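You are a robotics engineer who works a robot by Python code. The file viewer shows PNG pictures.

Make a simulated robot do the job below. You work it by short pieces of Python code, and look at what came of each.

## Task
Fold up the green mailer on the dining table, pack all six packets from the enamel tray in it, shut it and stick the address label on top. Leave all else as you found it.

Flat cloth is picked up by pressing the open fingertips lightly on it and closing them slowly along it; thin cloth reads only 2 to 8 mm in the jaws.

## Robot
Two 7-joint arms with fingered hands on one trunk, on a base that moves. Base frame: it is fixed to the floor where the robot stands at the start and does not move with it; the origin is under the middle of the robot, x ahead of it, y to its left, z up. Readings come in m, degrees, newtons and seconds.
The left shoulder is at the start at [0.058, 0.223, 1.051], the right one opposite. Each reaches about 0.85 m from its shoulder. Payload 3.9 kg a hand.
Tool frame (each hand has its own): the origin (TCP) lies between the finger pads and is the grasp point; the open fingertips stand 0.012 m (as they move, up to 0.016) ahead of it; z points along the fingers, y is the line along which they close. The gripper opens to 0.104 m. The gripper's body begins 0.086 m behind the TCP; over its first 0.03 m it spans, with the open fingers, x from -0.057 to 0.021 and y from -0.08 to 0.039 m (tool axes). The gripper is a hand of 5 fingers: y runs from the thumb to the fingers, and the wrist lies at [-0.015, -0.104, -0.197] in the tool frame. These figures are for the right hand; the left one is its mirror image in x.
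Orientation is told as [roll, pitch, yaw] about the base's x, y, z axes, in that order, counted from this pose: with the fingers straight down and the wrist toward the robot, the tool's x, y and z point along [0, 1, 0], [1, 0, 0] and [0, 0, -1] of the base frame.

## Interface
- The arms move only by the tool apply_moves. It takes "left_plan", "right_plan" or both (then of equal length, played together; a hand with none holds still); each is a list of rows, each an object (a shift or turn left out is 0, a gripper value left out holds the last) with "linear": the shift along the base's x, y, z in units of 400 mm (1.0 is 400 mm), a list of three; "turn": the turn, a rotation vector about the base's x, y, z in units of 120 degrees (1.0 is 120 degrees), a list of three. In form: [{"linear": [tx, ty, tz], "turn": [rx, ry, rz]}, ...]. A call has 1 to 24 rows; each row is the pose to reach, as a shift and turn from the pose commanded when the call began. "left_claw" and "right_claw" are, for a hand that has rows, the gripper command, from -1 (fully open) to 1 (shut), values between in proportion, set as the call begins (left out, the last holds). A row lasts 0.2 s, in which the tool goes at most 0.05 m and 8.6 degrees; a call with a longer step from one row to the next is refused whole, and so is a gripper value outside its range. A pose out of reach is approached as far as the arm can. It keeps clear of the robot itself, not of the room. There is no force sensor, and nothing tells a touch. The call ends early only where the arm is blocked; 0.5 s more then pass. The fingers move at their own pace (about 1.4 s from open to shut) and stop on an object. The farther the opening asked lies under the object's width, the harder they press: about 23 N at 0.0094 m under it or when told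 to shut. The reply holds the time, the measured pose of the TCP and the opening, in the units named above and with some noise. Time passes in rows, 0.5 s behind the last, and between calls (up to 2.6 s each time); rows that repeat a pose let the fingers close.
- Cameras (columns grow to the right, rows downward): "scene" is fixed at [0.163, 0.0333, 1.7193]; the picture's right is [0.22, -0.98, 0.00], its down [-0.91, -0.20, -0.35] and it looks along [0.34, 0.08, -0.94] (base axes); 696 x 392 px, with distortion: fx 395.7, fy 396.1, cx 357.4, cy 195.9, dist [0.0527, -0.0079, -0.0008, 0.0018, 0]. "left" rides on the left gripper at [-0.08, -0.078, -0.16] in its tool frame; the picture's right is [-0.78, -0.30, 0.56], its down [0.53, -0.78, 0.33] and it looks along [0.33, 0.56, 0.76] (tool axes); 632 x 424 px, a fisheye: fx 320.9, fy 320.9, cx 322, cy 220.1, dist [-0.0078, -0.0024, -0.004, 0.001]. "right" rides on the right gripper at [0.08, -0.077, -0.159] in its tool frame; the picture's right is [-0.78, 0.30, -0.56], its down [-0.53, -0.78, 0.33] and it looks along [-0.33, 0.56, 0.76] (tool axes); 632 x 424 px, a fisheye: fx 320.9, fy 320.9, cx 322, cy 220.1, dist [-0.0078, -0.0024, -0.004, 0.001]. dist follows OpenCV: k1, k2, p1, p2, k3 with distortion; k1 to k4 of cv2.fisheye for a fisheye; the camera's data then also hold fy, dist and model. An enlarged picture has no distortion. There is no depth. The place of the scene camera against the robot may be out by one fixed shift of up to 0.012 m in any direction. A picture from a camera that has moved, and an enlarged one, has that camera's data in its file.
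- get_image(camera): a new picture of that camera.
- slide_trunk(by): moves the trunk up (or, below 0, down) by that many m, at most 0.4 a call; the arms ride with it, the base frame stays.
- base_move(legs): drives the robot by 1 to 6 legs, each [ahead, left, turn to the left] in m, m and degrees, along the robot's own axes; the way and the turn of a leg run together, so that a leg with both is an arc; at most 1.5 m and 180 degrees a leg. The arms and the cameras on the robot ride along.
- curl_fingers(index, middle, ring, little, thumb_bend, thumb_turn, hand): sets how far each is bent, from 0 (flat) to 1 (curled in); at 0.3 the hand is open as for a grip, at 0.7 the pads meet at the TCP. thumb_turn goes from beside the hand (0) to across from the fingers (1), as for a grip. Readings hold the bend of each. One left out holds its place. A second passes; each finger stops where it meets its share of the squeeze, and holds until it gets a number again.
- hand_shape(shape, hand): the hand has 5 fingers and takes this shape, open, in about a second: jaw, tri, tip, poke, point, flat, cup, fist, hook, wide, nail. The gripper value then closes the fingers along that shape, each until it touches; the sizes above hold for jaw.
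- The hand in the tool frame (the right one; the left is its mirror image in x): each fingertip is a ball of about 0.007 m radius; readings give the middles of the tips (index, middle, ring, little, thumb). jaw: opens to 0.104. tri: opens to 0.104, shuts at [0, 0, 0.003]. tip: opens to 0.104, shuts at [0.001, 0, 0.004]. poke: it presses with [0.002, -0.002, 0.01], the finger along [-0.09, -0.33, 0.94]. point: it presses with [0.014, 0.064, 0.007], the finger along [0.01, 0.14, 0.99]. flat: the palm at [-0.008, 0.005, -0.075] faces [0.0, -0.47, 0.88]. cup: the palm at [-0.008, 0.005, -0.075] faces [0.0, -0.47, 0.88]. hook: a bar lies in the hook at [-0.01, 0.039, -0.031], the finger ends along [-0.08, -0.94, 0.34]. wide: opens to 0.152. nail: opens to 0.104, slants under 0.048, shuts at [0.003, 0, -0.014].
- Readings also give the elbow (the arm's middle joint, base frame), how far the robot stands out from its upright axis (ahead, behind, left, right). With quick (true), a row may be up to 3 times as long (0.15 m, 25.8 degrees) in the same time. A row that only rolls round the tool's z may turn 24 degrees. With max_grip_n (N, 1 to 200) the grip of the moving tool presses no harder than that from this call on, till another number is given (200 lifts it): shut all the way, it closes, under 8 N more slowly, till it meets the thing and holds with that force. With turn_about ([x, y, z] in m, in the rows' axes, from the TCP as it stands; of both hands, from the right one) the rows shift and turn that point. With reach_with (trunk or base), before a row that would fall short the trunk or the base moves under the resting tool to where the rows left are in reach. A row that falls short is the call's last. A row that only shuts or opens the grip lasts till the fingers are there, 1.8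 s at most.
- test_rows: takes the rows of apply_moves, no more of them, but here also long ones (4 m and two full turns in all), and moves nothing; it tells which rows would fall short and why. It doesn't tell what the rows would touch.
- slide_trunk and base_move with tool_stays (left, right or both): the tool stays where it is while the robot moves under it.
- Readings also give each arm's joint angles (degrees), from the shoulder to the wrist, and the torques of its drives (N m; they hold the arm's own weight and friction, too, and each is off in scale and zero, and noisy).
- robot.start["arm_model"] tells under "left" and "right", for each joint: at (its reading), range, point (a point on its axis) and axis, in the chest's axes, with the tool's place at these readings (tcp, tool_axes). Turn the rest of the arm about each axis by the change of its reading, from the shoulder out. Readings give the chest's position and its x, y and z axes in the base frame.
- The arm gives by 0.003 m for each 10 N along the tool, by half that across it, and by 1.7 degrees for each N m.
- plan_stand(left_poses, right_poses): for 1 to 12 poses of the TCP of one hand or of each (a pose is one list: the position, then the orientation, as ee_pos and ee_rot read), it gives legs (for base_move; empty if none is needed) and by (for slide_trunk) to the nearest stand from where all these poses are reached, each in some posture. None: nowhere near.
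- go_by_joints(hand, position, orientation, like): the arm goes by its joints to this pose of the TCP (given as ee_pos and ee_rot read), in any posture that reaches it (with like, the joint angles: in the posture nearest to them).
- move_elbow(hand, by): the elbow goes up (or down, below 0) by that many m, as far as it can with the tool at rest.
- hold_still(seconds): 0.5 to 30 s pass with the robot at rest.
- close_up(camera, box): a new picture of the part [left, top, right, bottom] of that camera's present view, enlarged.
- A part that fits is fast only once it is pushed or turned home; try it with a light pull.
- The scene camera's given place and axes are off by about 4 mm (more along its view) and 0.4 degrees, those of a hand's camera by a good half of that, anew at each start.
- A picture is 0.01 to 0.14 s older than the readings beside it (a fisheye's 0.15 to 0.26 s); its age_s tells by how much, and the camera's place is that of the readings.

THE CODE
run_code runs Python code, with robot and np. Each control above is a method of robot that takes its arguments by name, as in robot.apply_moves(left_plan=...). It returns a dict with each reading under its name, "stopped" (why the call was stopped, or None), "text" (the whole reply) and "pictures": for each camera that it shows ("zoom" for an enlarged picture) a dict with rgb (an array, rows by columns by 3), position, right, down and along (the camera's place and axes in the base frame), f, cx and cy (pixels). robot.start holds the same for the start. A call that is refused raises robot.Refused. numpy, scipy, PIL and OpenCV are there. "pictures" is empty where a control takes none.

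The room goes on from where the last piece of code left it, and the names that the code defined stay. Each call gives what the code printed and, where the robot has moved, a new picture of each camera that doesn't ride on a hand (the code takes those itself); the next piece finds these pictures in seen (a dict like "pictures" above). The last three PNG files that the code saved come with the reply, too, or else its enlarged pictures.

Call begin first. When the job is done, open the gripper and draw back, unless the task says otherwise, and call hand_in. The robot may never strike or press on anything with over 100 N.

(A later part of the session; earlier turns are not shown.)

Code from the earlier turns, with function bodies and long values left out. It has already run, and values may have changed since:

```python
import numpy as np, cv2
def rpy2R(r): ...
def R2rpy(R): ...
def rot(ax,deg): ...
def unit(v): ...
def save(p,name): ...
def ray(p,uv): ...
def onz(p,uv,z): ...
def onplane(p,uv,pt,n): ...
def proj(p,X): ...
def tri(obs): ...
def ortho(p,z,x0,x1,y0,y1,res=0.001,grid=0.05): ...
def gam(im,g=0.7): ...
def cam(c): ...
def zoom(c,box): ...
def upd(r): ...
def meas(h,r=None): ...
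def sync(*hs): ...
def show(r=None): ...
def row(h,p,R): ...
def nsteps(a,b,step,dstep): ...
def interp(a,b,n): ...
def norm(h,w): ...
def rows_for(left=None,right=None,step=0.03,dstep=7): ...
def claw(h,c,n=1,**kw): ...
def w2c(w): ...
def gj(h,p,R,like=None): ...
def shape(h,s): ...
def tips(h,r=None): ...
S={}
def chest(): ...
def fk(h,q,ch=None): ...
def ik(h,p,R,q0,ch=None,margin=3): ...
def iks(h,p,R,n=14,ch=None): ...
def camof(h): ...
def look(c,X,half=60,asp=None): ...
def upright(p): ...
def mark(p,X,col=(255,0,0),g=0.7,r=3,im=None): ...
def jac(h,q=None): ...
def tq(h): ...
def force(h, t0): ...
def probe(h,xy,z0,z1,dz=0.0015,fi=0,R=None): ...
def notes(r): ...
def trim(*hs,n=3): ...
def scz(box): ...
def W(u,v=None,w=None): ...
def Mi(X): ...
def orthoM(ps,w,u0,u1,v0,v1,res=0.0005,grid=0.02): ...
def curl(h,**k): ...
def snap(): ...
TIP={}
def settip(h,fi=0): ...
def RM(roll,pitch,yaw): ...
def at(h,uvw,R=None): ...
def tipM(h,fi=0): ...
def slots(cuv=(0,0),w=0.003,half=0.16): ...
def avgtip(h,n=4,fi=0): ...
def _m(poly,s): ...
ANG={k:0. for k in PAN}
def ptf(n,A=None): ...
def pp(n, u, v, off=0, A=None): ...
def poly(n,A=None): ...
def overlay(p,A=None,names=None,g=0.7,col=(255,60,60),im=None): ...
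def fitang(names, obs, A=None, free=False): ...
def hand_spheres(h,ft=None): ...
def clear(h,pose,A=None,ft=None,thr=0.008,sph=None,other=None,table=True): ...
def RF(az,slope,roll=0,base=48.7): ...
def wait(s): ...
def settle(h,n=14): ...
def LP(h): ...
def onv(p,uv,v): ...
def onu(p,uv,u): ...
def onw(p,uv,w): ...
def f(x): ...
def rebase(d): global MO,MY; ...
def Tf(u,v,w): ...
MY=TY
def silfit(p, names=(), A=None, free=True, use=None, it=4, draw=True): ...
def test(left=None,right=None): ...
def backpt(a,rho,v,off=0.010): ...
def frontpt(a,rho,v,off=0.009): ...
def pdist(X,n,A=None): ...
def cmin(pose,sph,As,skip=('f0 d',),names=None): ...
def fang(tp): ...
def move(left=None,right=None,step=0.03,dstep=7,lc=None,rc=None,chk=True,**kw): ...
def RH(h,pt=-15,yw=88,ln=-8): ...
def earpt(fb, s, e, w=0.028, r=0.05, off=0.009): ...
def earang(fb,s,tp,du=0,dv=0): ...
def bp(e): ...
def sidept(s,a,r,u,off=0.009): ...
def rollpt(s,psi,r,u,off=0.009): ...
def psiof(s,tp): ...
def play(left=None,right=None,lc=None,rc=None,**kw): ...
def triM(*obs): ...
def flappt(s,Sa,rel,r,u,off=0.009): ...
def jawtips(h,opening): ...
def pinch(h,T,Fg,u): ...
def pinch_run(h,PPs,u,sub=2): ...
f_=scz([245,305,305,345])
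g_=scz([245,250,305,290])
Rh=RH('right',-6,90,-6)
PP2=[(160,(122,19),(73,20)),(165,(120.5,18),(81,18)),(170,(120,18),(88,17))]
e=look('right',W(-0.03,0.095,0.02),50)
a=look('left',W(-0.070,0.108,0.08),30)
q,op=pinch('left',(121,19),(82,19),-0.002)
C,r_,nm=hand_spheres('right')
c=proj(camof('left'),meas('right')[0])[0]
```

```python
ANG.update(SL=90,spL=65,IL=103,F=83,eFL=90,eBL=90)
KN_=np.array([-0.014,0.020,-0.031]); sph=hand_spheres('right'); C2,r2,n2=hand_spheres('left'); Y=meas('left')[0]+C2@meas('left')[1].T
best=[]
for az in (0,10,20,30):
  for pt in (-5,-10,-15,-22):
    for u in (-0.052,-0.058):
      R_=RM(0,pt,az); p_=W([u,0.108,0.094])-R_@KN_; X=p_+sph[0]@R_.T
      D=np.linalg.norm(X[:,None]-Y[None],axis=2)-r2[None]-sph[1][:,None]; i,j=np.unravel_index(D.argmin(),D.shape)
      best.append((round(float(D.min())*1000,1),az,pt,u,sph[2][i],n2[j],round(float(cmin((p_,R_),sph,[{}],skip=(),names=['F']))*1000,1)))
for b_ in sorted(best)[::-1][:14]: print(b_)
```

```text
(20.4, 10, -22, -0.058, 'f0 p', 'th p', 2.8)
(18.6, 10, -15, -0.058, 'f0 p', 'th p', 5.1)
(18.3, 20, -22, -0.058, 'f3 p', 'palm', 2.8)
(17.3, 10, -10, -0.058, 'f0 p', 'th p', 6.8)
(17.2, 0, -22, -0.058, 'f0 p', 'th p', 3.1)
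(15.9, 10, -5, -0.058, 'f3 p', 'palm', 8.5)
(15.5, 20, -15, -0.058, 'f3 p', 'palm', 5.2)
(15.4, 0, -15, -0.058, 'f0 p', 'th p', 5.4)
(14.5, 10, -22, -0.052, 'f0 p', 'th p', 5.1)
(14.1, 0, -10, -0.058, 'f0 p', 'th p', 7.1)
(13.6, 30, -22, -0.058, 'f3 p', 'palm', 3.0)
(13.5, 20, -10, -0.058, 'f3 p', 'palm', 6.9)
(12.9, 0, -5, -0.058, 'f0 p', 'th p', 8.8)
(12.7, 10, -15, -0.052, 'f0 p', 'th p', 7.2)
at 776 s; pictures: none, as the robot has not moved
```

```python
TIP['right']=KN_; Rf=RM(0,-10,10)
move(right=[at('right',[-0.085,0.07,0.14],Rf),at('right',[-0.054,0.108,0.125],Rf),at('right',[-0.053,0.108,0.102],Rf)],step=0.015); trim('right'); tr=tq('right')
q,op=pinch('left',(121,19),(77,20),-0.002); move(left=q,lc=w2c(op),step=0.004)
def knM(): p_,R_=meas('right'); return (Mi(p_+R_@KN_)*1000).round(1)
ims=[cv2.resize(gam(look('left',W(-0.062,0.108,0.085),35)['rgb'],0.5),(420,420))]
for w in np.arange(0.098,0.072,-0.003):
    move(right=at('right',[-0.053,0.108,w],Rf)); F=force('right',tr); print(round(w,3),knM(),F.round(1),S['r']['left_width'],tipM('left',4))
    if F[2]<-5 and len(ims)==1: ims.append(cv2.resize(gam(look('left',W(-0.062,0.108,0.085),35)['rgb'],0.5),(420,420)))
    if F[2]<-11: break
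ims.append(cv2.resize(gam(look('left',W(-0.062,0.108,0.085),35)['rgb'],0.5),(420,420))); save(np.hstack(ims),'a.png'); save(gam(cam('right')['rgb']),'b.png')
```

```text
0.098 [-52.4 108.8  97.1] [-0.5 -0.6  0.3] 0.029 [ -2.7 122.   20.8]
0.095 [-51.  107.7  94.3] [-0.5 -1.1  0. ] 0.0291 [ -2.7 122.2  20.9]
0.092 [-52.2 107.6  92.4] [-1.6 -3.1 -2.4] 0.0295 [ -2.8 122.4  20.8]
0.089 [-50.7 109.4  92.6] [-1.9 -3.  -5.1] 0.0295 [ -2.9 122.3  20.8]
0.086 [-52.2 110.5  90.5] [-2.1 -7.  -6.7] 0.0292 [ -2.5 122.6  20.7]
0.083 [-50.7 110.2  88. ] [-2.8 -8.7 -6.1] 0.0292 [ -2.2 122.5  20.5]
0.08 [-51.4 110.3  87.9] [ -2.9  -8.2 -11.3] 0.0292 [ -2.4 122.5  20.8]
at 786 s; pictures: scene, a.png, b.png
```

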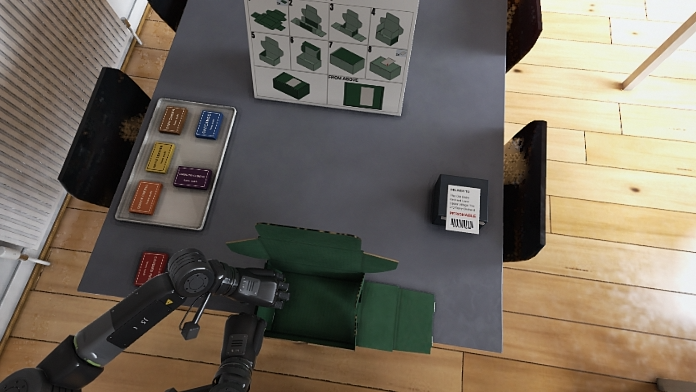

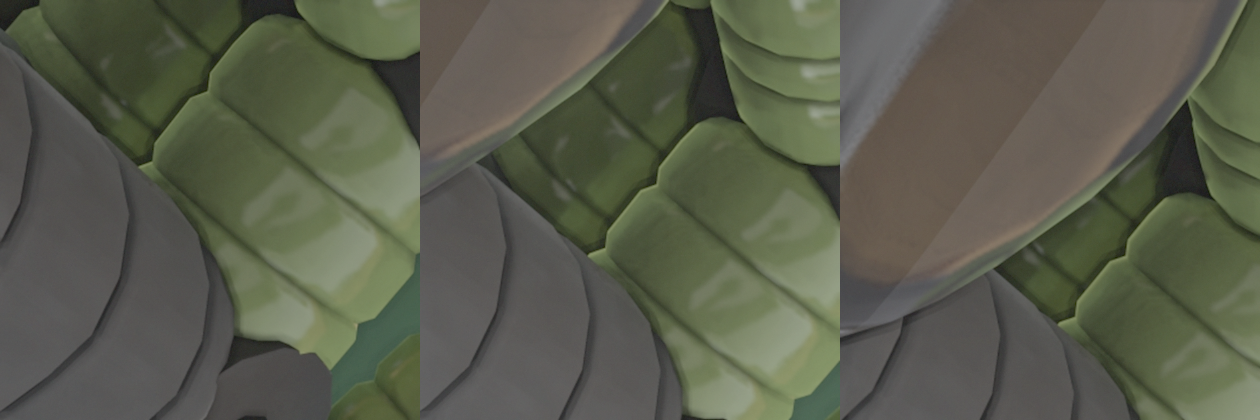

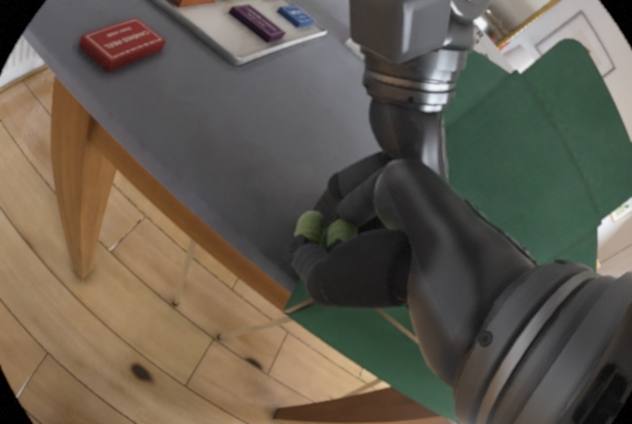

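```python
move(right=at('right',[-0.053,0.108,0.077],Rf)); print(knM(),force('right',tr).round(1))
PP2=[(160,(121,19),(77,20)),(165,(121,18),(83,18)),(170,(120.5,18),(90,17)),(178,(120.5,18),(97,17))]
for i in range(1,4):
    q,op=pinch('left',PP2[i][1],PP2[i][2],-0.002); move(left=q,lc=w2c(op),step=0.003,chk=False); print(round(op,4),S['r']['left_width'],[tipM('left',j).tolist() for j in (0,1,2,4)],knM())
claw('left',1,n=4); print(S['r']['left_width'],[tipM('left',j).tolist() for j in (0,1,2,4)],knM(),force('right',tr).round(1))
f_=scz([235,245,330,345]); save(gam(f_['rgb'],0.55),'b.png')
```

```text
[-53.1 109.9  86.9] [ -3.2  -8.1 -14.9]
0.0232 0.0224 [[-10.3, 89.1, 18.7], [6.2, 87.8, 19.2], [23.7, 86.4, 20.7], [-5.0, 115.1, 21.3]] [-53.3 110.4  86.8]
0.0157 0.0146 [[-9.4, 92.7, 19.4], [7.8, 91.3, 19.8], [25.1, 92.8, 23.0], [-2.8, 114.8, 22.3]] [-53.5 110.4  86.4]
0.0087 0.0114 [[-10.0, 93.8, 19.4], [7.3, 93.4, 18.7], [22.9, 94.0, 22.5], [-4.1, 113.7, 21.5]] [-53.4 110.   86.6]
0.0088 [[-8.3, 97.1, 19.3], [7.9, 97.3, 18.8], [24.1, 96.7, 21.8], [-2.9, 115.3, 20.3]] [-52.9 110.1  86.5] [ -2.7  -8.9 -13.6]
at 791 s; pictures: scene, b.png
```

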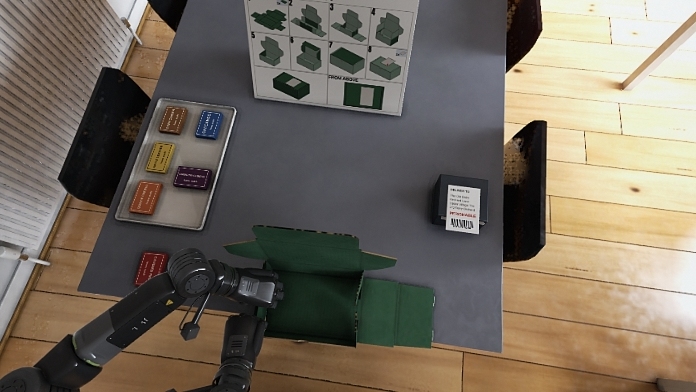

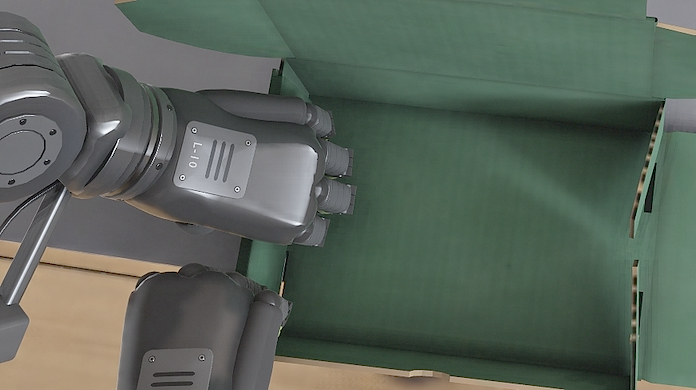

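```python
move(right=at('right',[-0.053,0.108,0.073],Rf)); print(knM(),force('right',tr).round(1),S['r']['left_width']); wait(1)
move(right=at('right',[-0.053,0.108,0.105],Rf),step=0.005); move(right=[at('right',[-0.08,0.08,0.14],Rf),at('right',[-0.07,-0.02,0.16],RM(0,-10,50))],step=0.02); print(S['r']['left_width'])
claw('left',w2c(0.012),n=3); claw('left',w2c(0.02),n=3); claw('left',w2c(0.035),n=3); print(S['r']['left_width'])
a=look('left',W(-0.068,0.108,0.08),30); e=look('right',W(-0.02,0.10,0.02),60); save(gam(np.hstack([a['rgb'],e['rgb']]),0.5),'a.png')
f_=scz([235,245,330,345]); save(gam(f_['rgb'],0.55),'b.png')
```

```text
[-53.5 110.2  87.7] [ -4.8 -10.3 -18.2] 0.0087
0.0083
0.0348
at 801 s; pictures: scene, a.png, b.png
```

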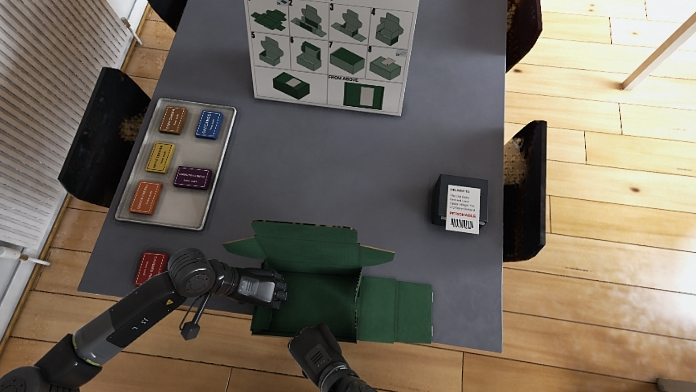

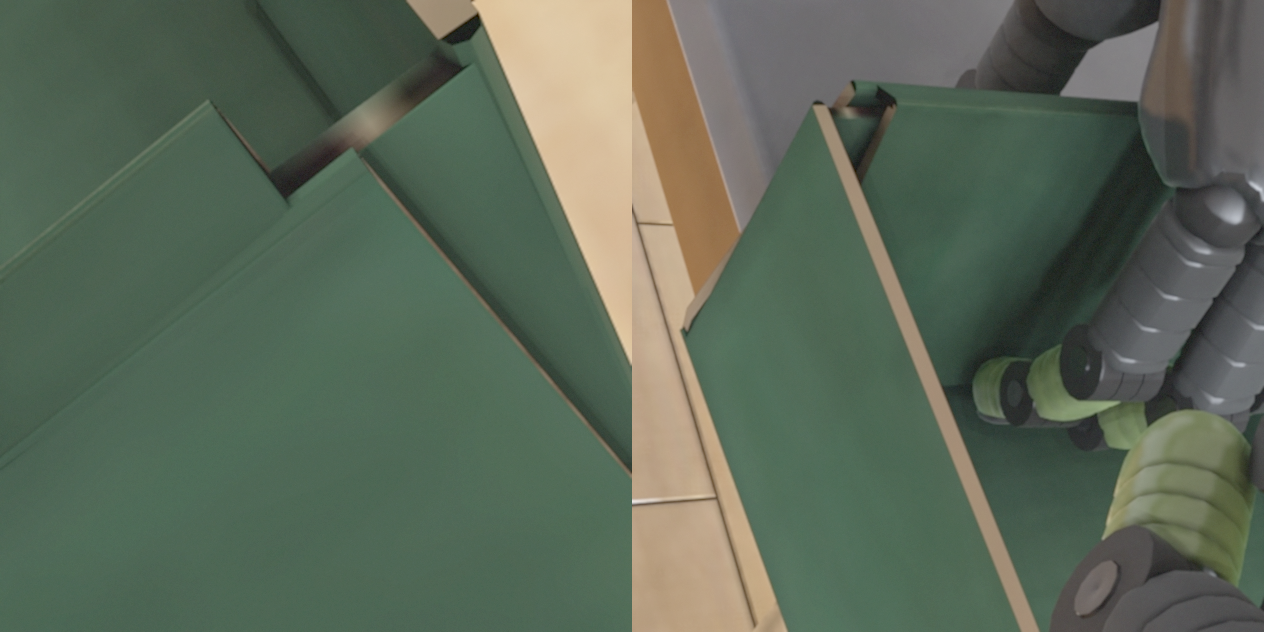

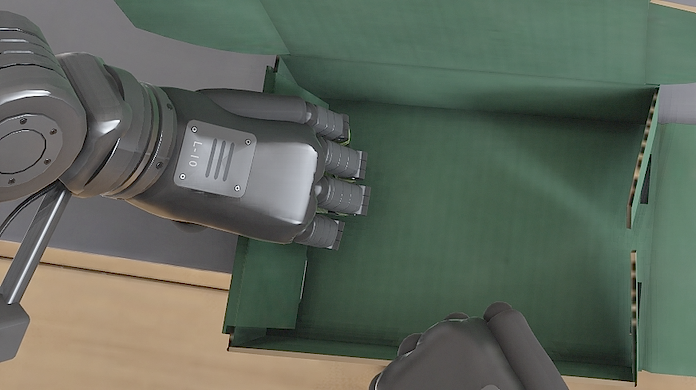

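```python
Zs=scz([170,215,450,372]); d=silfit(Zs,use=['IR','SR']); rebase(d)
move(right=at('right',[-0.02,-0.04,0.17],RM(0,-8,85)),step=0.025); shape('right','poke'); settle('right')
Rh=RH('right',-6,90,-3)
move(right=[at('right',[0.008,-0.036,0.13],Rh),at('right',[0.008,-0.036,0.017],Rh)],step=0.02); tr=tq('right'); move(right=at('right',[0.008,-0.036,0.003]),step=0.004); print(tipM('right'),Mi(camof('right')['position']))
print([tipM('left',j).tolist() for j in (0,1,2,4)])
ims=[]
def tabview(): return gam(look('right',W(-0.040,0.100,0.006),24)['rgb'],0.45)
ims.append(tabview())
q,op=pinch('left',(120.5,18),(86,18),0.0); move(left=q,lc=w2c(op),step=0.003,chk=False); print(S['r']['left_width'],[tipM('left',j).tolist() for j in (0,1,2,4)])
q,op=pinch('left',(119,18),(95,17),0.0); move(left=q,lc=w2c(op),step=0.003,chk=False); claw('left',1,n=4); print(S['r']['left_width'],[tipM('left',j).tolist() for j in (0,1,2,4)])
ims.append(tabview()); save(np.hstack(ims),'a.png')
a=look('left',W(-0.068,0.108,0.08),30); c=look('right',W(-0.066,0.108,0.08),24); save(gam(np.hstack([a['rgb'],c['rgb']]),0.5),'b.png')
```

```text
{'du': 9.5, 'dv': -1.5, 'dyaw': 3.6} inliers 0.98
MO in table frame [-144.3   -9.2   -1. ] yaw 3.1
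right [0.71, 0.93, 0.95, 0.96, 1.0, 1.0] [0.0019 0.0007 0.0033]
[  8.8 -35.2  10.7] [-0.0755 -0.1327  0.1575]
[[-13.1, 84.5, 18.6], [3.2, 85.5, 18.0], [19.8, 83.3, 21.8], [-4.9, 134.5, 20.1]]
0.0211 [[-6.7, 90.2, 19.8], [10.2, 89.1, 19.5], [25.4, 86.8, 22.5], [-2.5, 120.6, 20.7]]
0.0094 [[-7.3, 99.7, 20.1], [9.6, 99.1, 18.3], [27.0, 99.0, 22.4], [-0.3, 117.8, 20.5]]
at 813 s; pictures: scene, a.png, b.png
```

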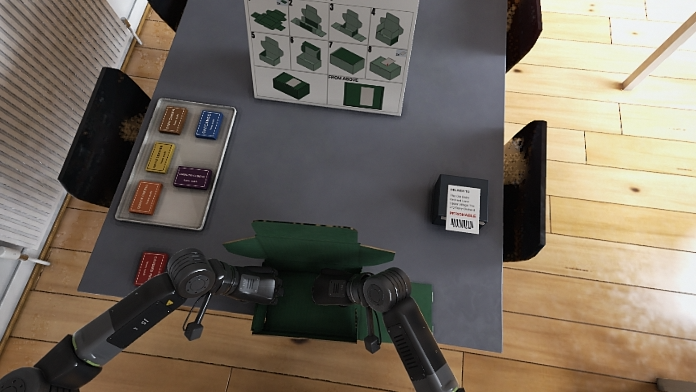

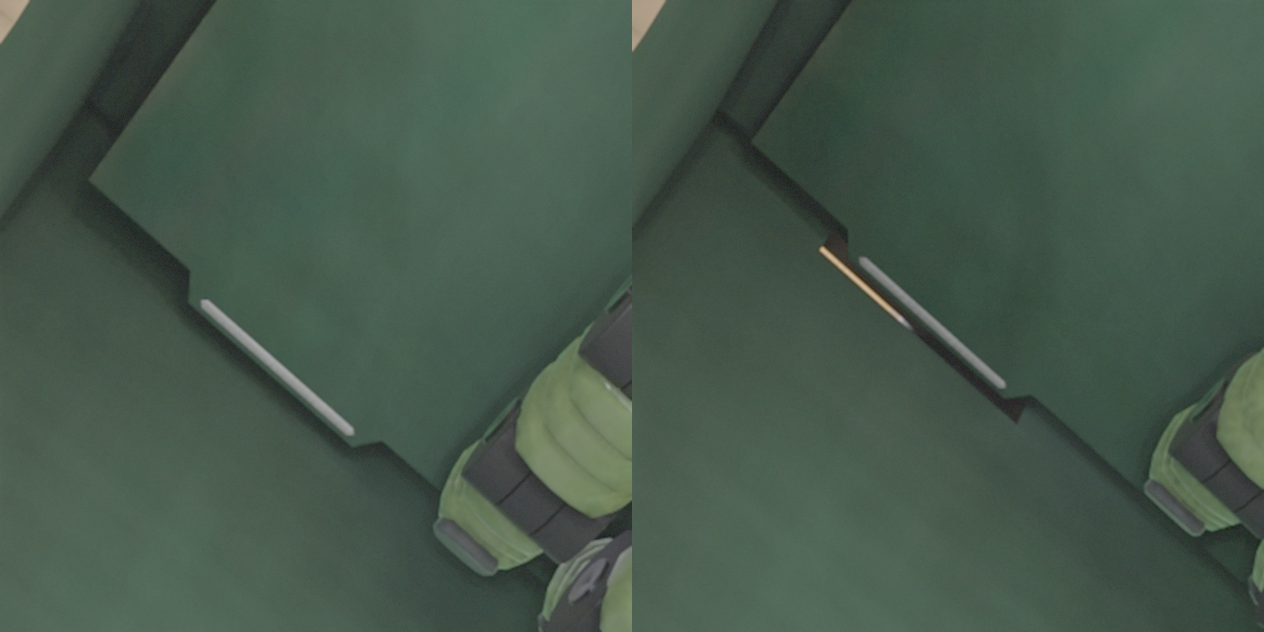

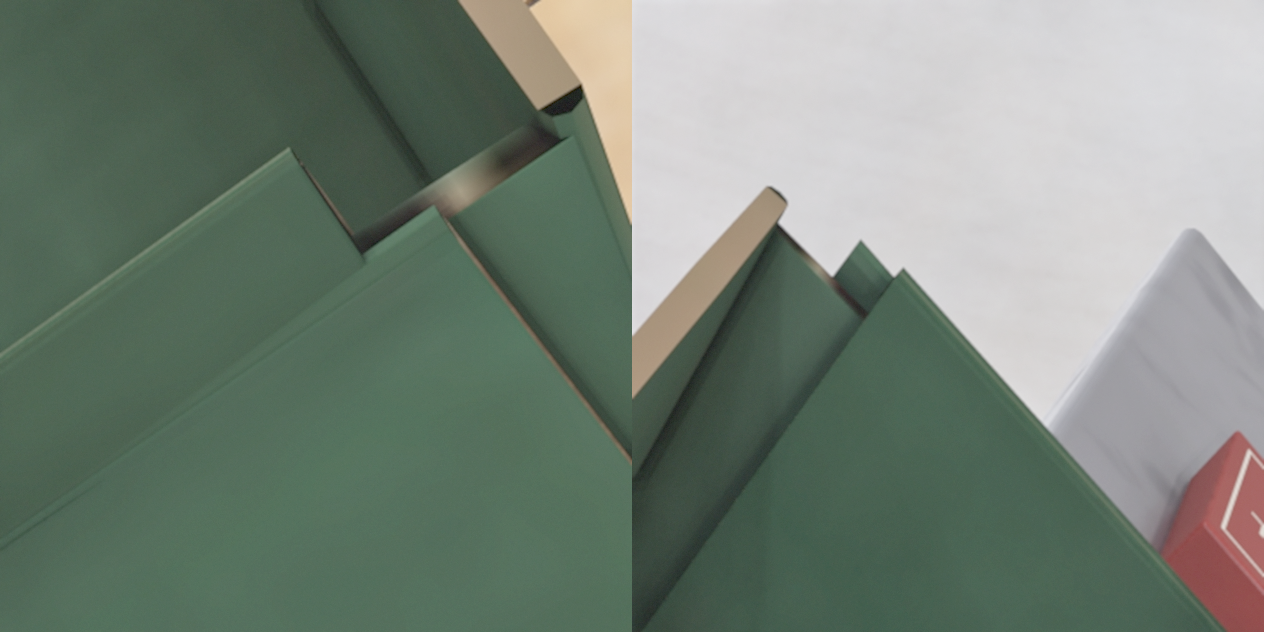

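```python
q,op=pinch('left',(121,19),(84,19),0.0); move(left=q,lc=w2c(op),step=0.003,chk=False)
q,op=pinch('left',(121,19),(84,19),0.010); move(left=q,step=0.003,chk=False); print(S['r']['left_width'],[tipM('left',j).tolist() for j in (0,3,4)])
move(right=at('right',[0.008,-0.036,0.03]),step=0.005)
move(right=[at('right',[0.0,-0.04,0.13]),at('right',[-0.07,-0.02,0.15],RM(0,-10,50))],step=0.025)
shape('right','fist'); settle('right'); trim('right')
Zs=scz([170,215,450,372]); d=silfit(Zs,use=['IR','SR']); rebase(d); print([tipM('left',j).tolist() for j in (0,3,4)])
KN_=np.array([-0.0105,0.012,-0.031]); sph=hand_spheres('right'); C2,r2,n2=hand_spheres('left'); Y=meas('left')[0]+C2@meas('left')[1].T
best=[]
for az in (15,25,35,45):
  for pt in (-3,-8,-13):
    for u in (-0.050,-0.056):
      R_=RM(0,pt,az); p_=W([u,0.105,0.092])-R_@KN_; X=p_+sph[0]@R_.T
      D=np.linalg.norm(X[:,None]-Y[None],axis=2)-r2[None]-sph[1][:,None]; i,j=np.unravel_index(D.argmin(),D.shape)
      best.append((az,pt,u,round(float(D.min())*1000,1),sph[2][i],n2[j],round(float(cmin((p_,R_),sph,[{}],skip=(),names=['F']))*1000,1),round(float(cmin((p_,R_),sph,[{}],skip=('f1 m','f1 p','f1 d'),names=['SL','IL']))*1000,1)))
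for b_ in best: print(b_)
```

```text
0.0198 [[2.4, 85.0, 18.9], [51.3, 87.3, 34.9], [6.0, 120.5, 19.9]]
right [1.0, 1.0, 1.0, 1.0, 0.85, 0.84] [ 0.0051 -0.0053 -0.057 ]
{'du': 1.3, 'dv': -0.5, 'dyaw': -0.3} inliers 0.97
MO in table frame [-143.    -9.6   -1. ] yaw 2.8
[[0.0, 83.7, 20.0], [49.2, 86.6, 36.1], [4.9, 121.7, 20.7]]
(15, -3, -0.05, 5.1, 'f3 p', 'palm', 16.4, 8.7)
(15, -3, -0.056, 11.1, 'f3 p', 'palm', 12.3, 8.7)
(15, -8, -0.05, 7.3, 'f3 p', 'palm', 15.5, 8.1)
(15, -8, -0.056, 13.3, 'f3 p', 'palm', 11.2, 8.1)
(15, -13, -0.05, 9.6, 'f3 p', 'palm', 14.6, 7.4)
(15, -13, -0.056, 15.6, 'f3 p', 'palm', 10.2, 7.4)
(25, -3, -0.05, 0.9, 'f3 p', 'palm', 11.6, 7.9)
(25, -3, -0.056, 6.9, 'f3 p', 'palm', 12.5, 7.9)
(25, -8, -0.05, 2.9, 'f3 p', 'palm', 10.9, 7.2)
(25, -8, -0.056, 8.8, 'f3 p', 'palm', 11.7, 7.3)
(25, -13, -0.05, 4.9, 'f3 p', 'palm', 10.4, 6.5)
(25, -13, -0.056, 10.9, 'f3 p', 'palm', 10.7, 6.6)
(35, -3, -0.05, -1.6, 'f3 p', 'palm', 7.3, 6.8)
(35, -3, -0.056, 4.1, 'f3 p', 'palm', 9.5, 6.9)
(35, -8, -0.05, -0.3, 'f3 p', 'palm', 6.5, 6.1)
(35, -8, -0.056, 5.6, 'f3 p', 'palm', 8.7, 6.3)
(35, -13, -0.05, 1.3, 'f3 p', 'palm', 5.7, 5.3)
(35, -13, -0.056, 7.2, 'f3 p', 'palm', 8.0, 5.7)
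(45, -3, -0.05, -4.3, 'f3 p', 'palm', 4.0, 5.0)
(45, -3, -0.056, 1.7, 'f3 p', 'palm', 6.8, 6.2)
(45, -8, -0.05, -2.3, 'f3 p', 'palm', 3.0, 4.7)
(45, -8, -0.056, 3.4, 'f3 p', 'palm', 6.5, 5.7)
(45, -13, -0.05, -0.9, 'f3 p', 'palm', 2.0, 4.3)
(45, -13, -0.056, 4.9, 'f3 p', 'palm', 5.8, 5.0)
at 825 s; pictures: scene, 1130_zoom.png
```

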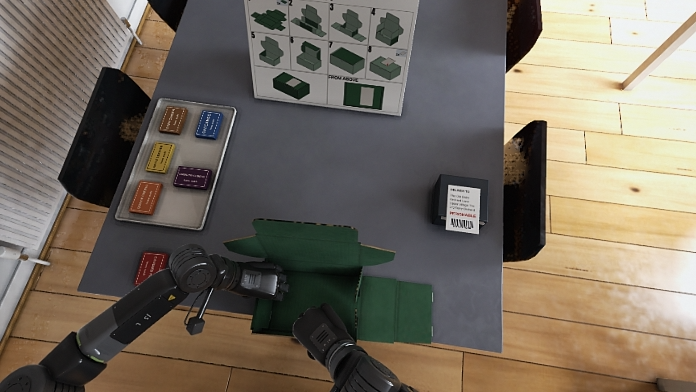

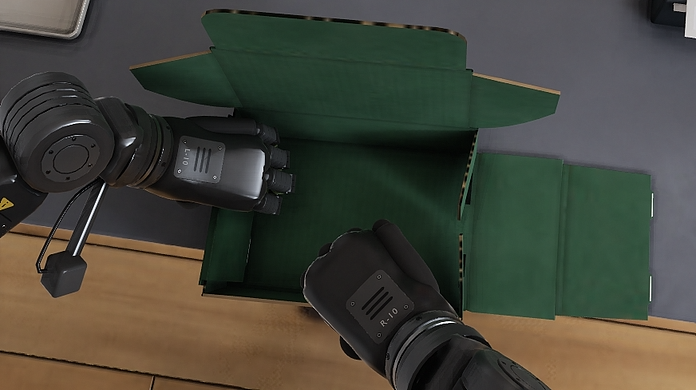

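```python
q,op=pinch('left',(119,19),(94,18),0.007); move(left=q,lc=w2c(op),step=0.003,chk=False); print(S['r']['left_width'])
move(left=(S['left'][0]+rot('z',MY)@[0.032,0,0],None),step=0.004)
Zs=scz([170,200,450,357]); MO=W(0.032,0,0); d=silfit(Zs,use=['IR','SR']); rebase(d); print([tipM('left',j).tolist() for j in (0,1,2,3,4)]); save(overlay(Zs,{'spL':70,'IL':105}),'a.png')
```

```text
0.0145
{'du': -3.0, 'dv': -3.9, 'dyaw': -0.2} inliers 0.98
MO in table frame [-113.9  -12.1   -1. ] yaw 2.6
[[4.6, 99.4, 19.2], [20.1, 98.8, 19.5], [36.9, 99.2, 23.9], [52.3, 99.1, 36.6], [9.8, 121.6, 22.8]]
at 828 s; pictures: scene, a.png
```

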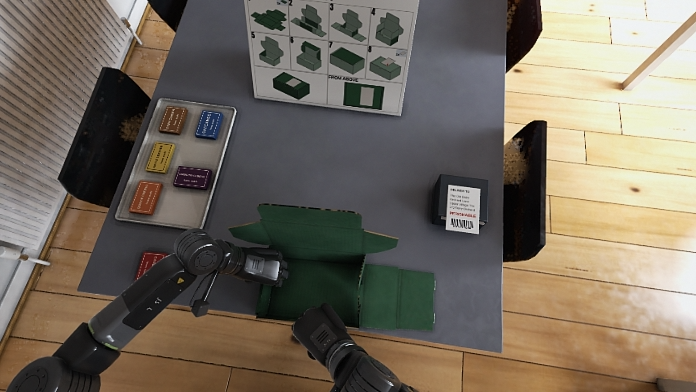

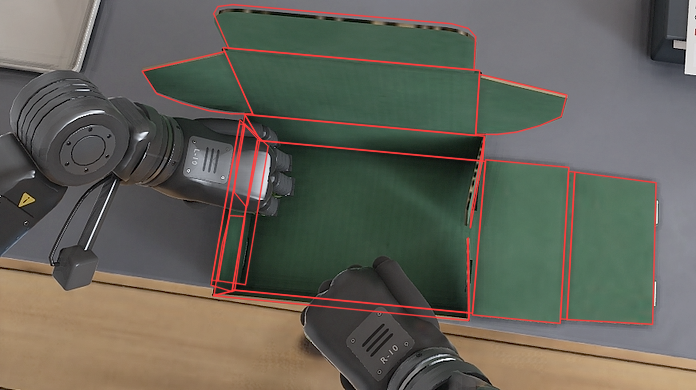

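```python
import inspect
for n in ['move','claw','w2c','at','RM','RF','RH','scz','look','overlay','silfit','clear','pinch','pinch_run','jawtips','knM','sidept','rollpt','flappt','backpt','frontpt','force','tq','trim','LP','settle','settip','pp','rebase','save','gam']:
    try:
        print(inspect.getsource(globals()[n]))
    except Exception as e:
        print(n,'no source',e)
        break
Zs=scz([170,140,470,357]); save(Zs,'a.png')
```

```text
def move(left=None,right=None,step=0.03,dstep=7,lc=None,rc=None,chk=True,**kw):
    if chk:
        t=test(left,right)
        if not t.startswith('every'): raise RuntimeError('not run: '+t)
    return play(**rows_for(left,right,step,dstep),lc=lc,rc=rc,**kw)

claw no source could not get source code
at 828 s; pictures: a.png
```

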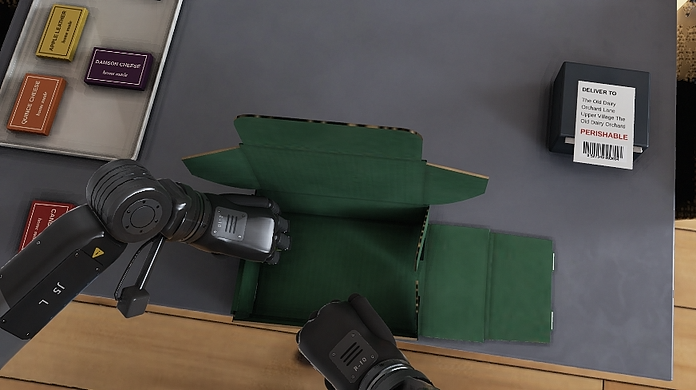

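```python
pl=cam('left'); pr=cam('right')
save(pl,'a.png'); save(pr,'b.png')
print(Mi(S['left'][0]) if 'left' in S else S.keys())
print(Mi(S['right'][0]))
print(tipM('left',0),tipM('left',4))
print(knM())
print(MO)
```

```text
[0.0096 0.1103 0.022 ]
[-0.0974 -0.0189  0.1523]
[ 4.6 99.4 19.2] [  9.8 121.6  22.8]
[-85.2 -20.7 184.9]
[0.2651 0.1572 0.759 ]
at 828 s; pictures: a.png, b.png
```

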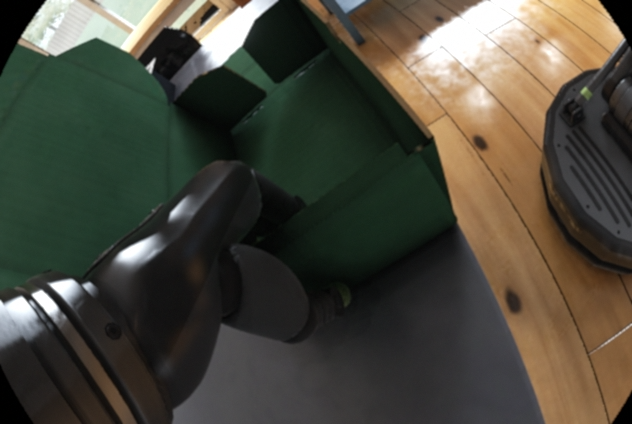

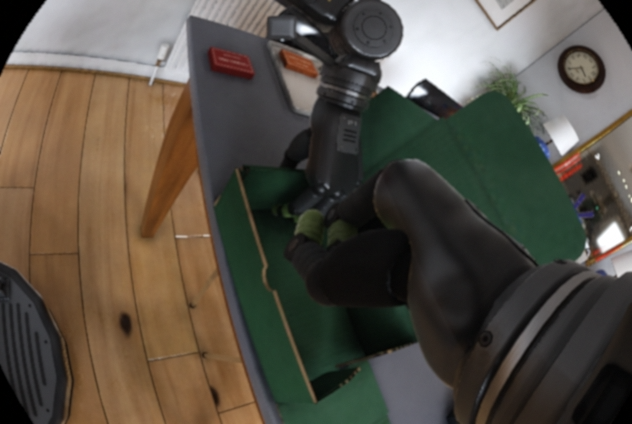

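```python
KN_=np.array([-0.0105,0.012,-0.031]); TIP['right']=KN_
Rk=RM(0,-8,25)
for w in [0.14,0.11,0.093,0.08]:
    pose=at('right',(-0.056,0.105,w),Rk)
    print(w, np.round(Mi(pose[0])*1000,1), clear('right',pose,other='left') if False else '')
    try:
        print(clear('right',pose,other=('left',S['left'])))
    except Exception as e:
        print('err',e)
import dis
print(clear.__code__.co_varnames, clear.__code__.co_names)
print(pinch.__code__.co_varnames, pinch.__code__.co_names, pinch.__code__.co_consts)
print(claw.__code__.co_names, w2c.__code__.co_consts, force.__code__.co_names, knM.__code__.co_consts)
```

```text
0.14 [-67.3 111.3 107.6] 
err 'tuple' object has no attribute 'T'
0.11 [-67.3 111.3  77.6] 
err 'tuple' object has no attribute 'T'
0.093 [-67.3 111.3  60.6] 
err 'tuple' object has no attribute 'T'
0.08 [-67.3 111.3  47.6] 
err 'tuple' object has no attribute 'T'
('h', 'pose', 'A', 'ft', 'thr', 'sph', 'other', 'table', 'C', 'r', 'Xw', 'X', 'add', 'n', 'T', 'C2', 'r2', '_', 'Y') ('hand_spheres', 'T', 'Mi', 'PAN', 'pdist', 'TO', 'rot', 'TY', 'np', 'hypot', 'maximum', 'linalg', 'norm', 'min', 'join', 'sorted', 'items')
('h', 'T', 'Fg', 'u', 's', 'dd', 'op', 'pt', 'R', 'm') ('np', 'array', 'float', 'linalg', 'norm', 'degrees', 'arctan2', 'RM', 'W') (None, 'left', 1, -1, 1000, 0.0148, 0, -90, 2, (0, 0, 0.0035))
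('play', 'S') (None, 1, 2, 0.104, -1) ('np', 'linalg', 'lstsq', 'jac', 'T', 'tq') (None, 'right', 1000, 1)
at 828 s; pictures: none, as the robot has not moved
```

```python
dis.dis(clear)
```

```text
8 (-0.19)
               LOAD_FAST               14 (T)
               LOAD_CONST               0 (None)
               LOAD_CONST               0 (None)
               BUILD_SLICE              2
               LOAD_CONST               1 (0)
               BUILD_TUPLE              2
               BINARY_SUBSCR
               BINARY_OP               10 (-)
               CALL                     2
               LOAD_GLOBAL             16 (np)
               LOAD_ATTR               21 (maximum + NULL|self)
               LOAD_CONST               1 (0)
               LOAD_FAST               11 (X)
               LOAD_CONST               0 (None)
               LOAD_CONST               0 (None)
               BUILD_SLICE              2
               LOAD_CONST               4 (2)
               BUILD_TUPLE              2
               BINARY_SUBSCR
               CALL                     2
               CALL                     2
               LOAD_FAST                9 (r)
               BINARY_OP               10 (-)
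               CALL                     2
               POP_TOP

  79   L5:     LOAD_FAST                6 (other)
               POP_JUMP_IF_NONE       123 (to L8)

  80           LOAD_GLOBAL              1 (hand_spheres + NULL)
               LOAD_FAST                0 (h)
               LOAD_CONST               9 ('right')
               COMPARE_OP              88 (bool(==))
               POP_JUMP_IF_FALSE        2 (to L6)
               LOAD_CONST              10 ('left')
               JUMP_FORWARD             1 (to L7)
       L6:     LOAD_CONST               9 ('right')
       L7:     CALL                     1
               UNPACK_SEQUENCE          3
               STORE_FAST              15 (C2)
               STORE_FAST              16 (r2)
               STORE_FAST              17 (_)
               LOAD_FAST                6 (other)
               LOAD_CONST               1 (0)
               BINARY_SUBSCR
               LOAD_FAST_LOAD_FAST    246 (C2, other)
               LOAD_CONST               2 (1)
               BINARY_SUBSCR
               LOAD_ATTR                2 (T)
               BINARY_OP                4 (@)
               BINARY_OP                0 (+)
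               STORE_FAST              18 (Y)

  81           LOAD_FAST               12 (add)
               PUSH_NULL
               LOAD_CONST              11 ('other')
               LOAD_GLOBAL             16 (np)
               LOAD_ATTR               22 (linalg)
               LOAD_ATTR               25 (norm + NULL|self)
               LOAD_FAST               10 (Xw)
               LOAD_CONST               0 (None)
               LOAD_CONST               0 (None)
               BUILD_SLICE              2
               LOAD_CONST               0 (None)
               BUILD_TUPLE              2
               BINARY_SUBSCR
               LOAD_FAST               18 (Y)
               LOAD_CONST               0 (None)
               BINARY_SUBSCR
               BINARY_OP               10 (-)
               LOAD_CONST               4 (2)
               LOAD_CONST              12 (('axis',))
               CALL_KW                  2
               LOAD_FAST               16 (r2)
               LOAD_CONST               0 (None)
               BINARY_SUBSCR
               BINARY_OP               10 (-)
               LOAD_ATTR               27 (min + NULL|self)
               LOAD_CONST               2 (1)
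               CALL                     1
               LOAD_FAST                9 (r)
               BINARY_OP               10 (-)
               LOAD_CONST              13 (0.005)
               BINARY_OP               10 (-)
               CALL                     2
               POP_TOP

  82   L8:     LOAD_CONST              14 (' ')
               LOAD_ATTR               29 (join + NULL|self)
               LOAD_CONST              15 (<code object <genexpr> at 0x7f388db08470, file "<string>", line 82>)
               MAKE_FUNCTION
               LOAD_GLOBAL             31 (sorted + NULL)
               LOAD_DEREF              20 (out)
               LOAD_ATTR               33 (items + NULL|self)
               CALL                     0
               LOAD_CONST              16 (<code object <lambda> at 0x7f388e3bf9f0, file "<string>", line 82>)
               MAKE_FUNCTION
               LOAD_CONST              17 (('key',))
               CALL_KW                  2
               GET_ITER
               CALL                     0
               CALL                     1
               RETURN_VALUE

Disassembly of <code object add at 0x7f388e449610, file "<string>", line 72>:
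  --           COPY_FREE_VARS           3

  72           RESUME                   0

  73           LOAD_GLOBAL              0 (np)
               LOAD_ATTR                3 (where + NULL|self)
               LOAD_FAST                1 (d)
               LOAD_DEREF               6 (thr)
               COMPARE_OP               2 (<)
               CALL                     1
               LOAD_CONST               1 (0)
               BINARY_SUBSCR
               GET_ITER
       L1:     FOR_ITER                64 (to L2)
               STORE_FAST               2 (i)

  74           LOAD_FAST                0 (k)
               LOAD_DEREF               4 (nm)
               LOAD_FAST                2 (i)
               BINARY_SUBSCR
               BUILD_TUPLE              2
               STORE_FAST               3 (kk)
               LOAD_GLOBAL              5 (min + NULL)
               LOAD_DEREF               5 (out)
               LOAD_ATTR                7 (get + NULL|self)
               LOAD_FAST                3 (kk)
               LOAD_CONST               2 (1000000000.0)
               CALL                     2
               LOAD_GLOBAL              9 (round + NULL)
               LOAD_GLOBAL             11 (float + NULL)
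               LOAD_FAST_LOAD_FAST     18 (d, i)
               BINARY_SUBSCR
               CALL                     1
               LOAD_CONST               3 (1000)
               BINARY_OP                5 (*)
               CALL                     1
               CALL                     2
               LOAD_DEREF               5 (out)
               LOAD_FAST                3 (kk)
               STORE_SUBSCR
               JUMP_BACKWARD           66 (to L1)

  73   L2:     END_FOR
               POP_TOP
               RETURN_CONST             0 (None)

Disassembly of <code object <genexpr> at 0x7f388db08470, file "<string>", line 82>:
  82           RETURN_GENERATOR
               POP_TOP
       L1:     RESUME                   0
               LOAD_FAST                0 (.0)
               GET_ITER
       L2:     FOR_ITER                21 (to L3)
               UNPACK_SEQUENCE          2
               STORE_FAST_STORE_FAST   18 (k, v)
               LOAD_CONST               0 ('%s/%s:%d')
               LOAD_FAST                1 (k)
               LOAD_CONST               1 (0)
               BINARY_SUBSCR
               LOAD_FAST                1 (k)
               LOAD_CONST               2 (1)
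               BINARY_SUBSCR
               LOAD_FAST                2 (v)
               BUILD_TUPLE              3
               BINARY_OP                6 (%)
               YIELD_VALUE              0
               RESUME                   5
               POP_TOP
               JUMP_BACKWARD           23 (to L2)
       L3:     END_FOR
               POP_TOP
               RETURN_CONST             3 (None)

  --   L4:     CALL_INTRINSIC_1         3 (INTRINSIC_STOPITERATION_ERROR)
               RERAISE                  1
ExceptionTable:
  L1 to L4 -> L4 [0] lasti

Disassembly of <code object <lambda> at 0x7f388e3bf9f0, file "<string>", line 82>:
 82           RESUME                   0
              LOAD_FAST                0 (kv)
              LOAD_CONST               1 (1)
              BINARY_SUBSCR
              RETURN_VALUE
at 828 s; pictures: none, as the robot has not moved
```

```python
for w in [0.14,0.11,0.093,0.08]:
    pose=at('right',(-0.056,0.105,w),Rk)
    print(w, clear('right',pose,other=S['left'],thr=0.015))
print(knM(), Mi(at('right',(-0.056,0.105,0.14),Rk)[0]))
print(test(right=[at('right',(-0.085,0.05,0.16),Rk),at('right',(-0.056,0.105,0.13),Rk),at('right',(-0.056,0.105,0.07),Rk)]))
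C,r,nm=hand_spheres('right')
for c,rr,n in zip(C,r,nm): print(n,np.round(c*1000),round(rr*1000))
```

```text
0.14 
0.11 other/f3 p:12 other/f2 p:13 other/f3 m:13 other/f2 m:14
0.093 IL/f1 m:5 IL/f1 d:5 IL/f1 p:7 SL/f0 m:8 IL/f0 m:8 other/f3 p:8 SL/f0 d:9 SL/f1 p:9 SL/f1 m:9 IL/f0 d:9 other/f3 m:9 SL/f1 d:10 eFL/f1 p:11 eFL/f1 m:11 F/f1 m:12 F/th m:12 eFL/f1 d:12 SL/th d:12 F/f1 d:13 eFL/f0 m:13 eFL/f0 d:13 SL/th m:13 IL/f2 p:13 F/f0 m:14 F/f0 d:14 F/th d:14 eFL/th m:14 IL/f2 m:14 other/f2 p:14
0.08 IL/f1 m:-7 IL/f1 p:-5 SL/f0 m:-4 SL/f1 p:-4 SL/f0 d:-3 SL/f1 m:-3 IL/f1 d:-3 eFL/f1 p:-2 eFL/f1 m:-2 IL/f0 m:0 IL/f0 d:0 eFL/f0 m:1 eFL/f0 d:1 eFL/f1 d:1 SL/f1 d:3 IL/f2 p:4 F/f0 m:5 F/f0 d:5 F/f1 m:5 F/f1 d:5 IL/f2 m:5 eFL/f2 p:8 SL/f0 p:8 other/f3 p:8 F/f2 m:9 F/f2 d:9 eFL/f2 m:9 other/f3 m:9 F/th m:10 eFL/th m:10 SL/f2 p:10 SL/f2 m:11 SL/th m:11 SL/th d:11 IL/f0 p:11 F/th d:12 eFL/f0 p:12 eFL/th d:12 other/palm:12 IL/f2 d:14 other/f2 p:15
[-85.2 -20.7 184.9] [-0.0673  0.1113  0.1076]
every row is in reach
f0 p [  4.  30. -88.] 9
f0 p [  4.  31. -77.] 9
f0 p [  4.  31. -65.] 9
f0 p [  4.  32. -54.] 9
f0 p [  4.  32. -42.] 9
f0 m [  4.  32. -42.] 8
f0 m [  4.  24. -41.] 8
f0 m [  5.  15. -40.] 8
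f0 m [  5.   6. -39.] 8
f0 d [  5.   6. -39.] 8
f0 d [  5.   2. -45.] 8
f0 d [  5.  -2. -51.] 8
f0 d [  5.  -5. -57.] 8
f1 p [-12.  32. -84.] 9
f1 p [-12.  31. -72.] 9
f1 p [-12.  31. -61.] 9
f1 p [-11.  30. -49.] 9
f1 p [-11.  29. -37.] 9
f1 m [-11.  29. -37.] 8
f1 m [-11.  20. -37.] 8
f1 m [-11.  11. -37.] 8
f1 m [-10.   1. -37.] 8
f1 d [-10.   1. -37.] 8
f1 d [-10.  -1. -44.] 8
f1 d [-10.  -4. -50.] 8
f1 d [-10.  -7. -57.] 8
f2 p [-28.  28. -88.] 9
f2 p [-28.  27. -77.] 9
f2 p [-27.  26. -65.] 9
f2 p [-27.  25. -54.] 9
f2 p [-27.  24. -42.] 9
f2 m [-27.  24. -42.] 8
f2 m [-26.  15. -43.] 8
f2 m [-26.   6. -43.] 8
f2 m [-26.  -3. -44.] 8
f2 d [-26.  -3. -44.] 8
f2 d [-25.  -5. -51.] 8
f2 d [-25.  -8. -57.] 8
f2 d [-24. -10. -64.] 8
f3 p [-44.  20. -97.] 9
f3 p [-43.  21. -87.] 9
f3 p [-43.  22. -76.] 9
f3 p [-42.  23. -66.] 9
f3 p [-42.  25. -56.] 9
f3 m [-42.  25. -56.] 8
f3 m [-41.  17. -54.] 8
f3 m [-40.   9. -53.] 8
f3 m [-39.   1. -52.] 8
f3 d [-39.   1. -52.] 8
f3 d [-38.  -3. -57.] 8
f3 d [-38.  -7. -62.] 8
f3 d [-37. -10. -67.] 8
th p [   6.  -20. -118.] 14
th p [  10.  -23. -105.] 14
th p [ 15. -25. -91.] 14
th p [ 19. -28. -78.] 14
th p [ 23. -30. -65.] 14
th m [ 23. -30. -65.] 10
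th m [ 23. -24. -57.] 10
th m [ 24. -18. -49.] 10
th m [ 24. -12. -40.] 10
th m [ 24.  -6. -32.] 10
th d [ 24.  -6. -32.] 8
th d [ 23.   2. -28.] 8
th d [ 22.  10. -24.] 8
th d [ 21.  17. -20.] 8
palm [-42.  24. -94.] 17
palm [ -41.   12. -102.] 17
palm [ -40.    0. -110.] 17
palm [ -39.  -11. -119.] 17
palm [ -38.  -23. -127.] 17
palm [ -37.  -35. -135.] 17
palm [-25.  24. -94.] 17
palm [ -25.   12. -102.] 17
palm [ -24.    0. -110.] 17
palm [ -24.  -11. -119.] 17
palm [ -23.  -23. -127.] 17
palm [ -23.  -35. -135.] 17
palm [ -8.  24. -94.] 17
palm [  -8.   12. -102.] 17
palm [  -9.    0. -110.] 17
palm [  -9.  -11. -119.] 17
palm [  -9.  -23. -127.] 17
palm [  -9.  -35. -135.] 17
palm [  6.  24. -94.] 17
palm [   5.   12. -102.] 17
palm [   4.    0. -110.] 17
palm [   3.  -11. -119.] 17
palm [   3.  -23. -127.] 17
palm [   2.  -35. -135.] 17
wrist [ -15.  -68. -152.] 46
wrist [ -15.  -80. -167.] 46
wrist [ -15.  -92. -182.] 46
wrist [ -15. -104. -197.] 46
cam [  20.  -85. -172.] 12
cam [  35.  -85. -172.] 12
cam [  50.  -85. -171.] 12
cam [  65.  -85. -170.] 12
cam [  80.  -85. -170.] 12
cam [  85.  -82. -168.] 27
at 828 s; pictures: scene
```

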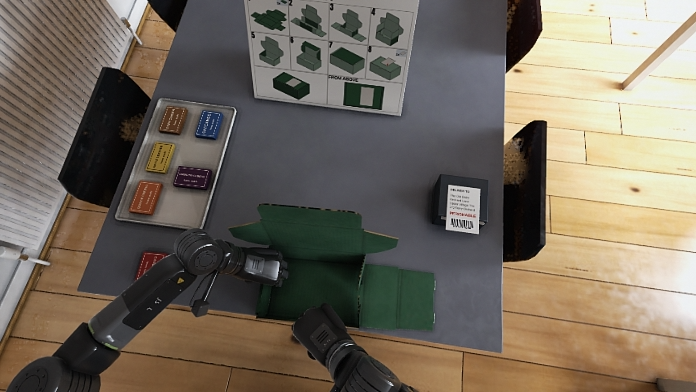

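```python
move(right=[at('right',(-0.085,0.05,0.16),Rk),at('right',(-0.056,0.105,0.13),Rk),at('right',(-0.056,0.105,0.105),Rk)])
claw('left',w2c(0.018),2)
t0=tq('right')
for w in [0.095,0.088,0.081,0.074,0.068]:
    move(right=[at('right',(-0.056,0.105,w),Rk)],step=0.005)
    m=meas('right')
    print(w, np.round(Mi(m[0]+m[1]@KN_)*1000,1), force('right',t0), S['r']['left_width'], S['r']['stopped'])
pl=look('left',W(-0.04,0.105,0.05),90); save(pl,'a.png')
pr=look('right',W(-0.03,0.105,0.02),90); save(pr,'b.png')
```

```text
0.095 [-55.8 105.4  94.8] [-1.3454 -0.4056 -0.042 ] 0.0169 None
0.088 [-54.9 105.3  92.4] [-4.297  -0.6337 -9.0434] 0.0169 None
0.081 [-55.8 105.7  93.4] [ -6.6638  -4.1206 -16.8922] 0.0168 None
0.074 [-55.7 107.6  92.3] [ -8.5442  -7.7332 -25.3772] 0.0168 None
0.068 [-55.7 107.9  92.1] [ -9.2299  -6.7532 -33.8732] 0.0168 None
at 835 s; pictures: scene, a.png, b.png
```

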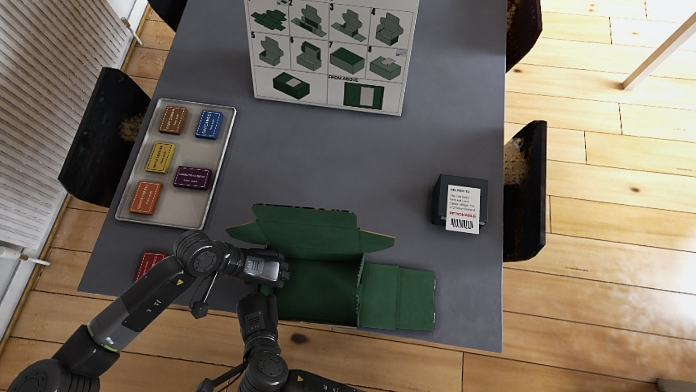

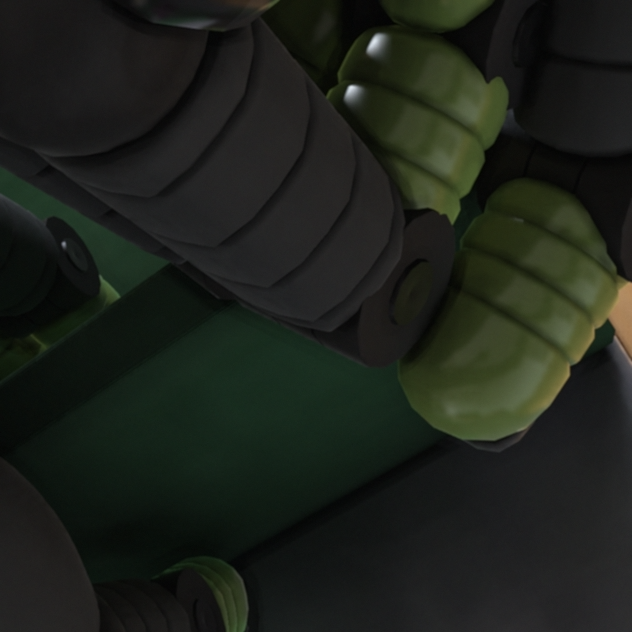

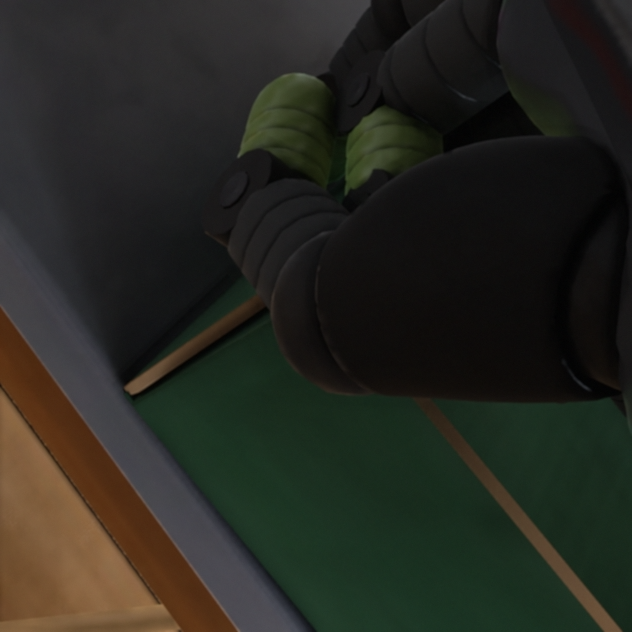

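```python
def kst():
    m=meas('right'); print(np.round(Mi(m[0]+m[1]@KN_)*1000,1), np.round(force('right',t0),1), 'Lw',S['r']['left_width'], tipM('left',0),tipM('left',1),tipM('left',4))
kst()
claw('left',1,4); kst()
wait(1.0); kst()
```

```text
[-55.7 107.9  92.1] [ -9.2  -6.8 -33.9] Lw 0.0168 [ 1.  94.4 19.7] [17.8 94.1 19.9] [  5.9 127.7  22.2]
[-56.9 107.9  93.2] [ -9.6  -7.1 -33.3] Lw 0.0092 [ 1.6 99.5 19.5] [18.2 99.4 18.9] [  6.8 122.3  19.9]
[-56.7 108.   93.2] [ -9.8  -8.3 -32.7] Lw 0.0091 [ 1.7 99.6 19.5] [17.7 99.5 17.9] [  6.9 122.4  19.9]
at 837 s; pictures: scene
```

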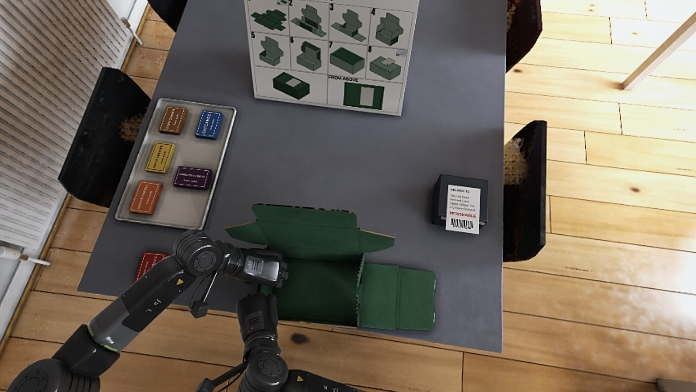

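```python
Z0=scz([235,235,315,325]); save(gam(Z0['rgb'],0.55),'a.png') if False else save(Z0,'a.png')
claw('left',w2c(0.06),4); kst()
Z1=scz([235,235,315,325]); save(Z1,'b.png')
pl=cam('left'); save(pl,'c.png')
```

```text
[-56.9 108.1  93.1] [-10.4  -9.3 -32.5] Lw 0.0593 [ 3.  72.9 17.8] [20.3 72.5 18.9] [  8.2 147.4  21.8]
at 840 s; pictures: scene, a.png, b.png, c.png
```

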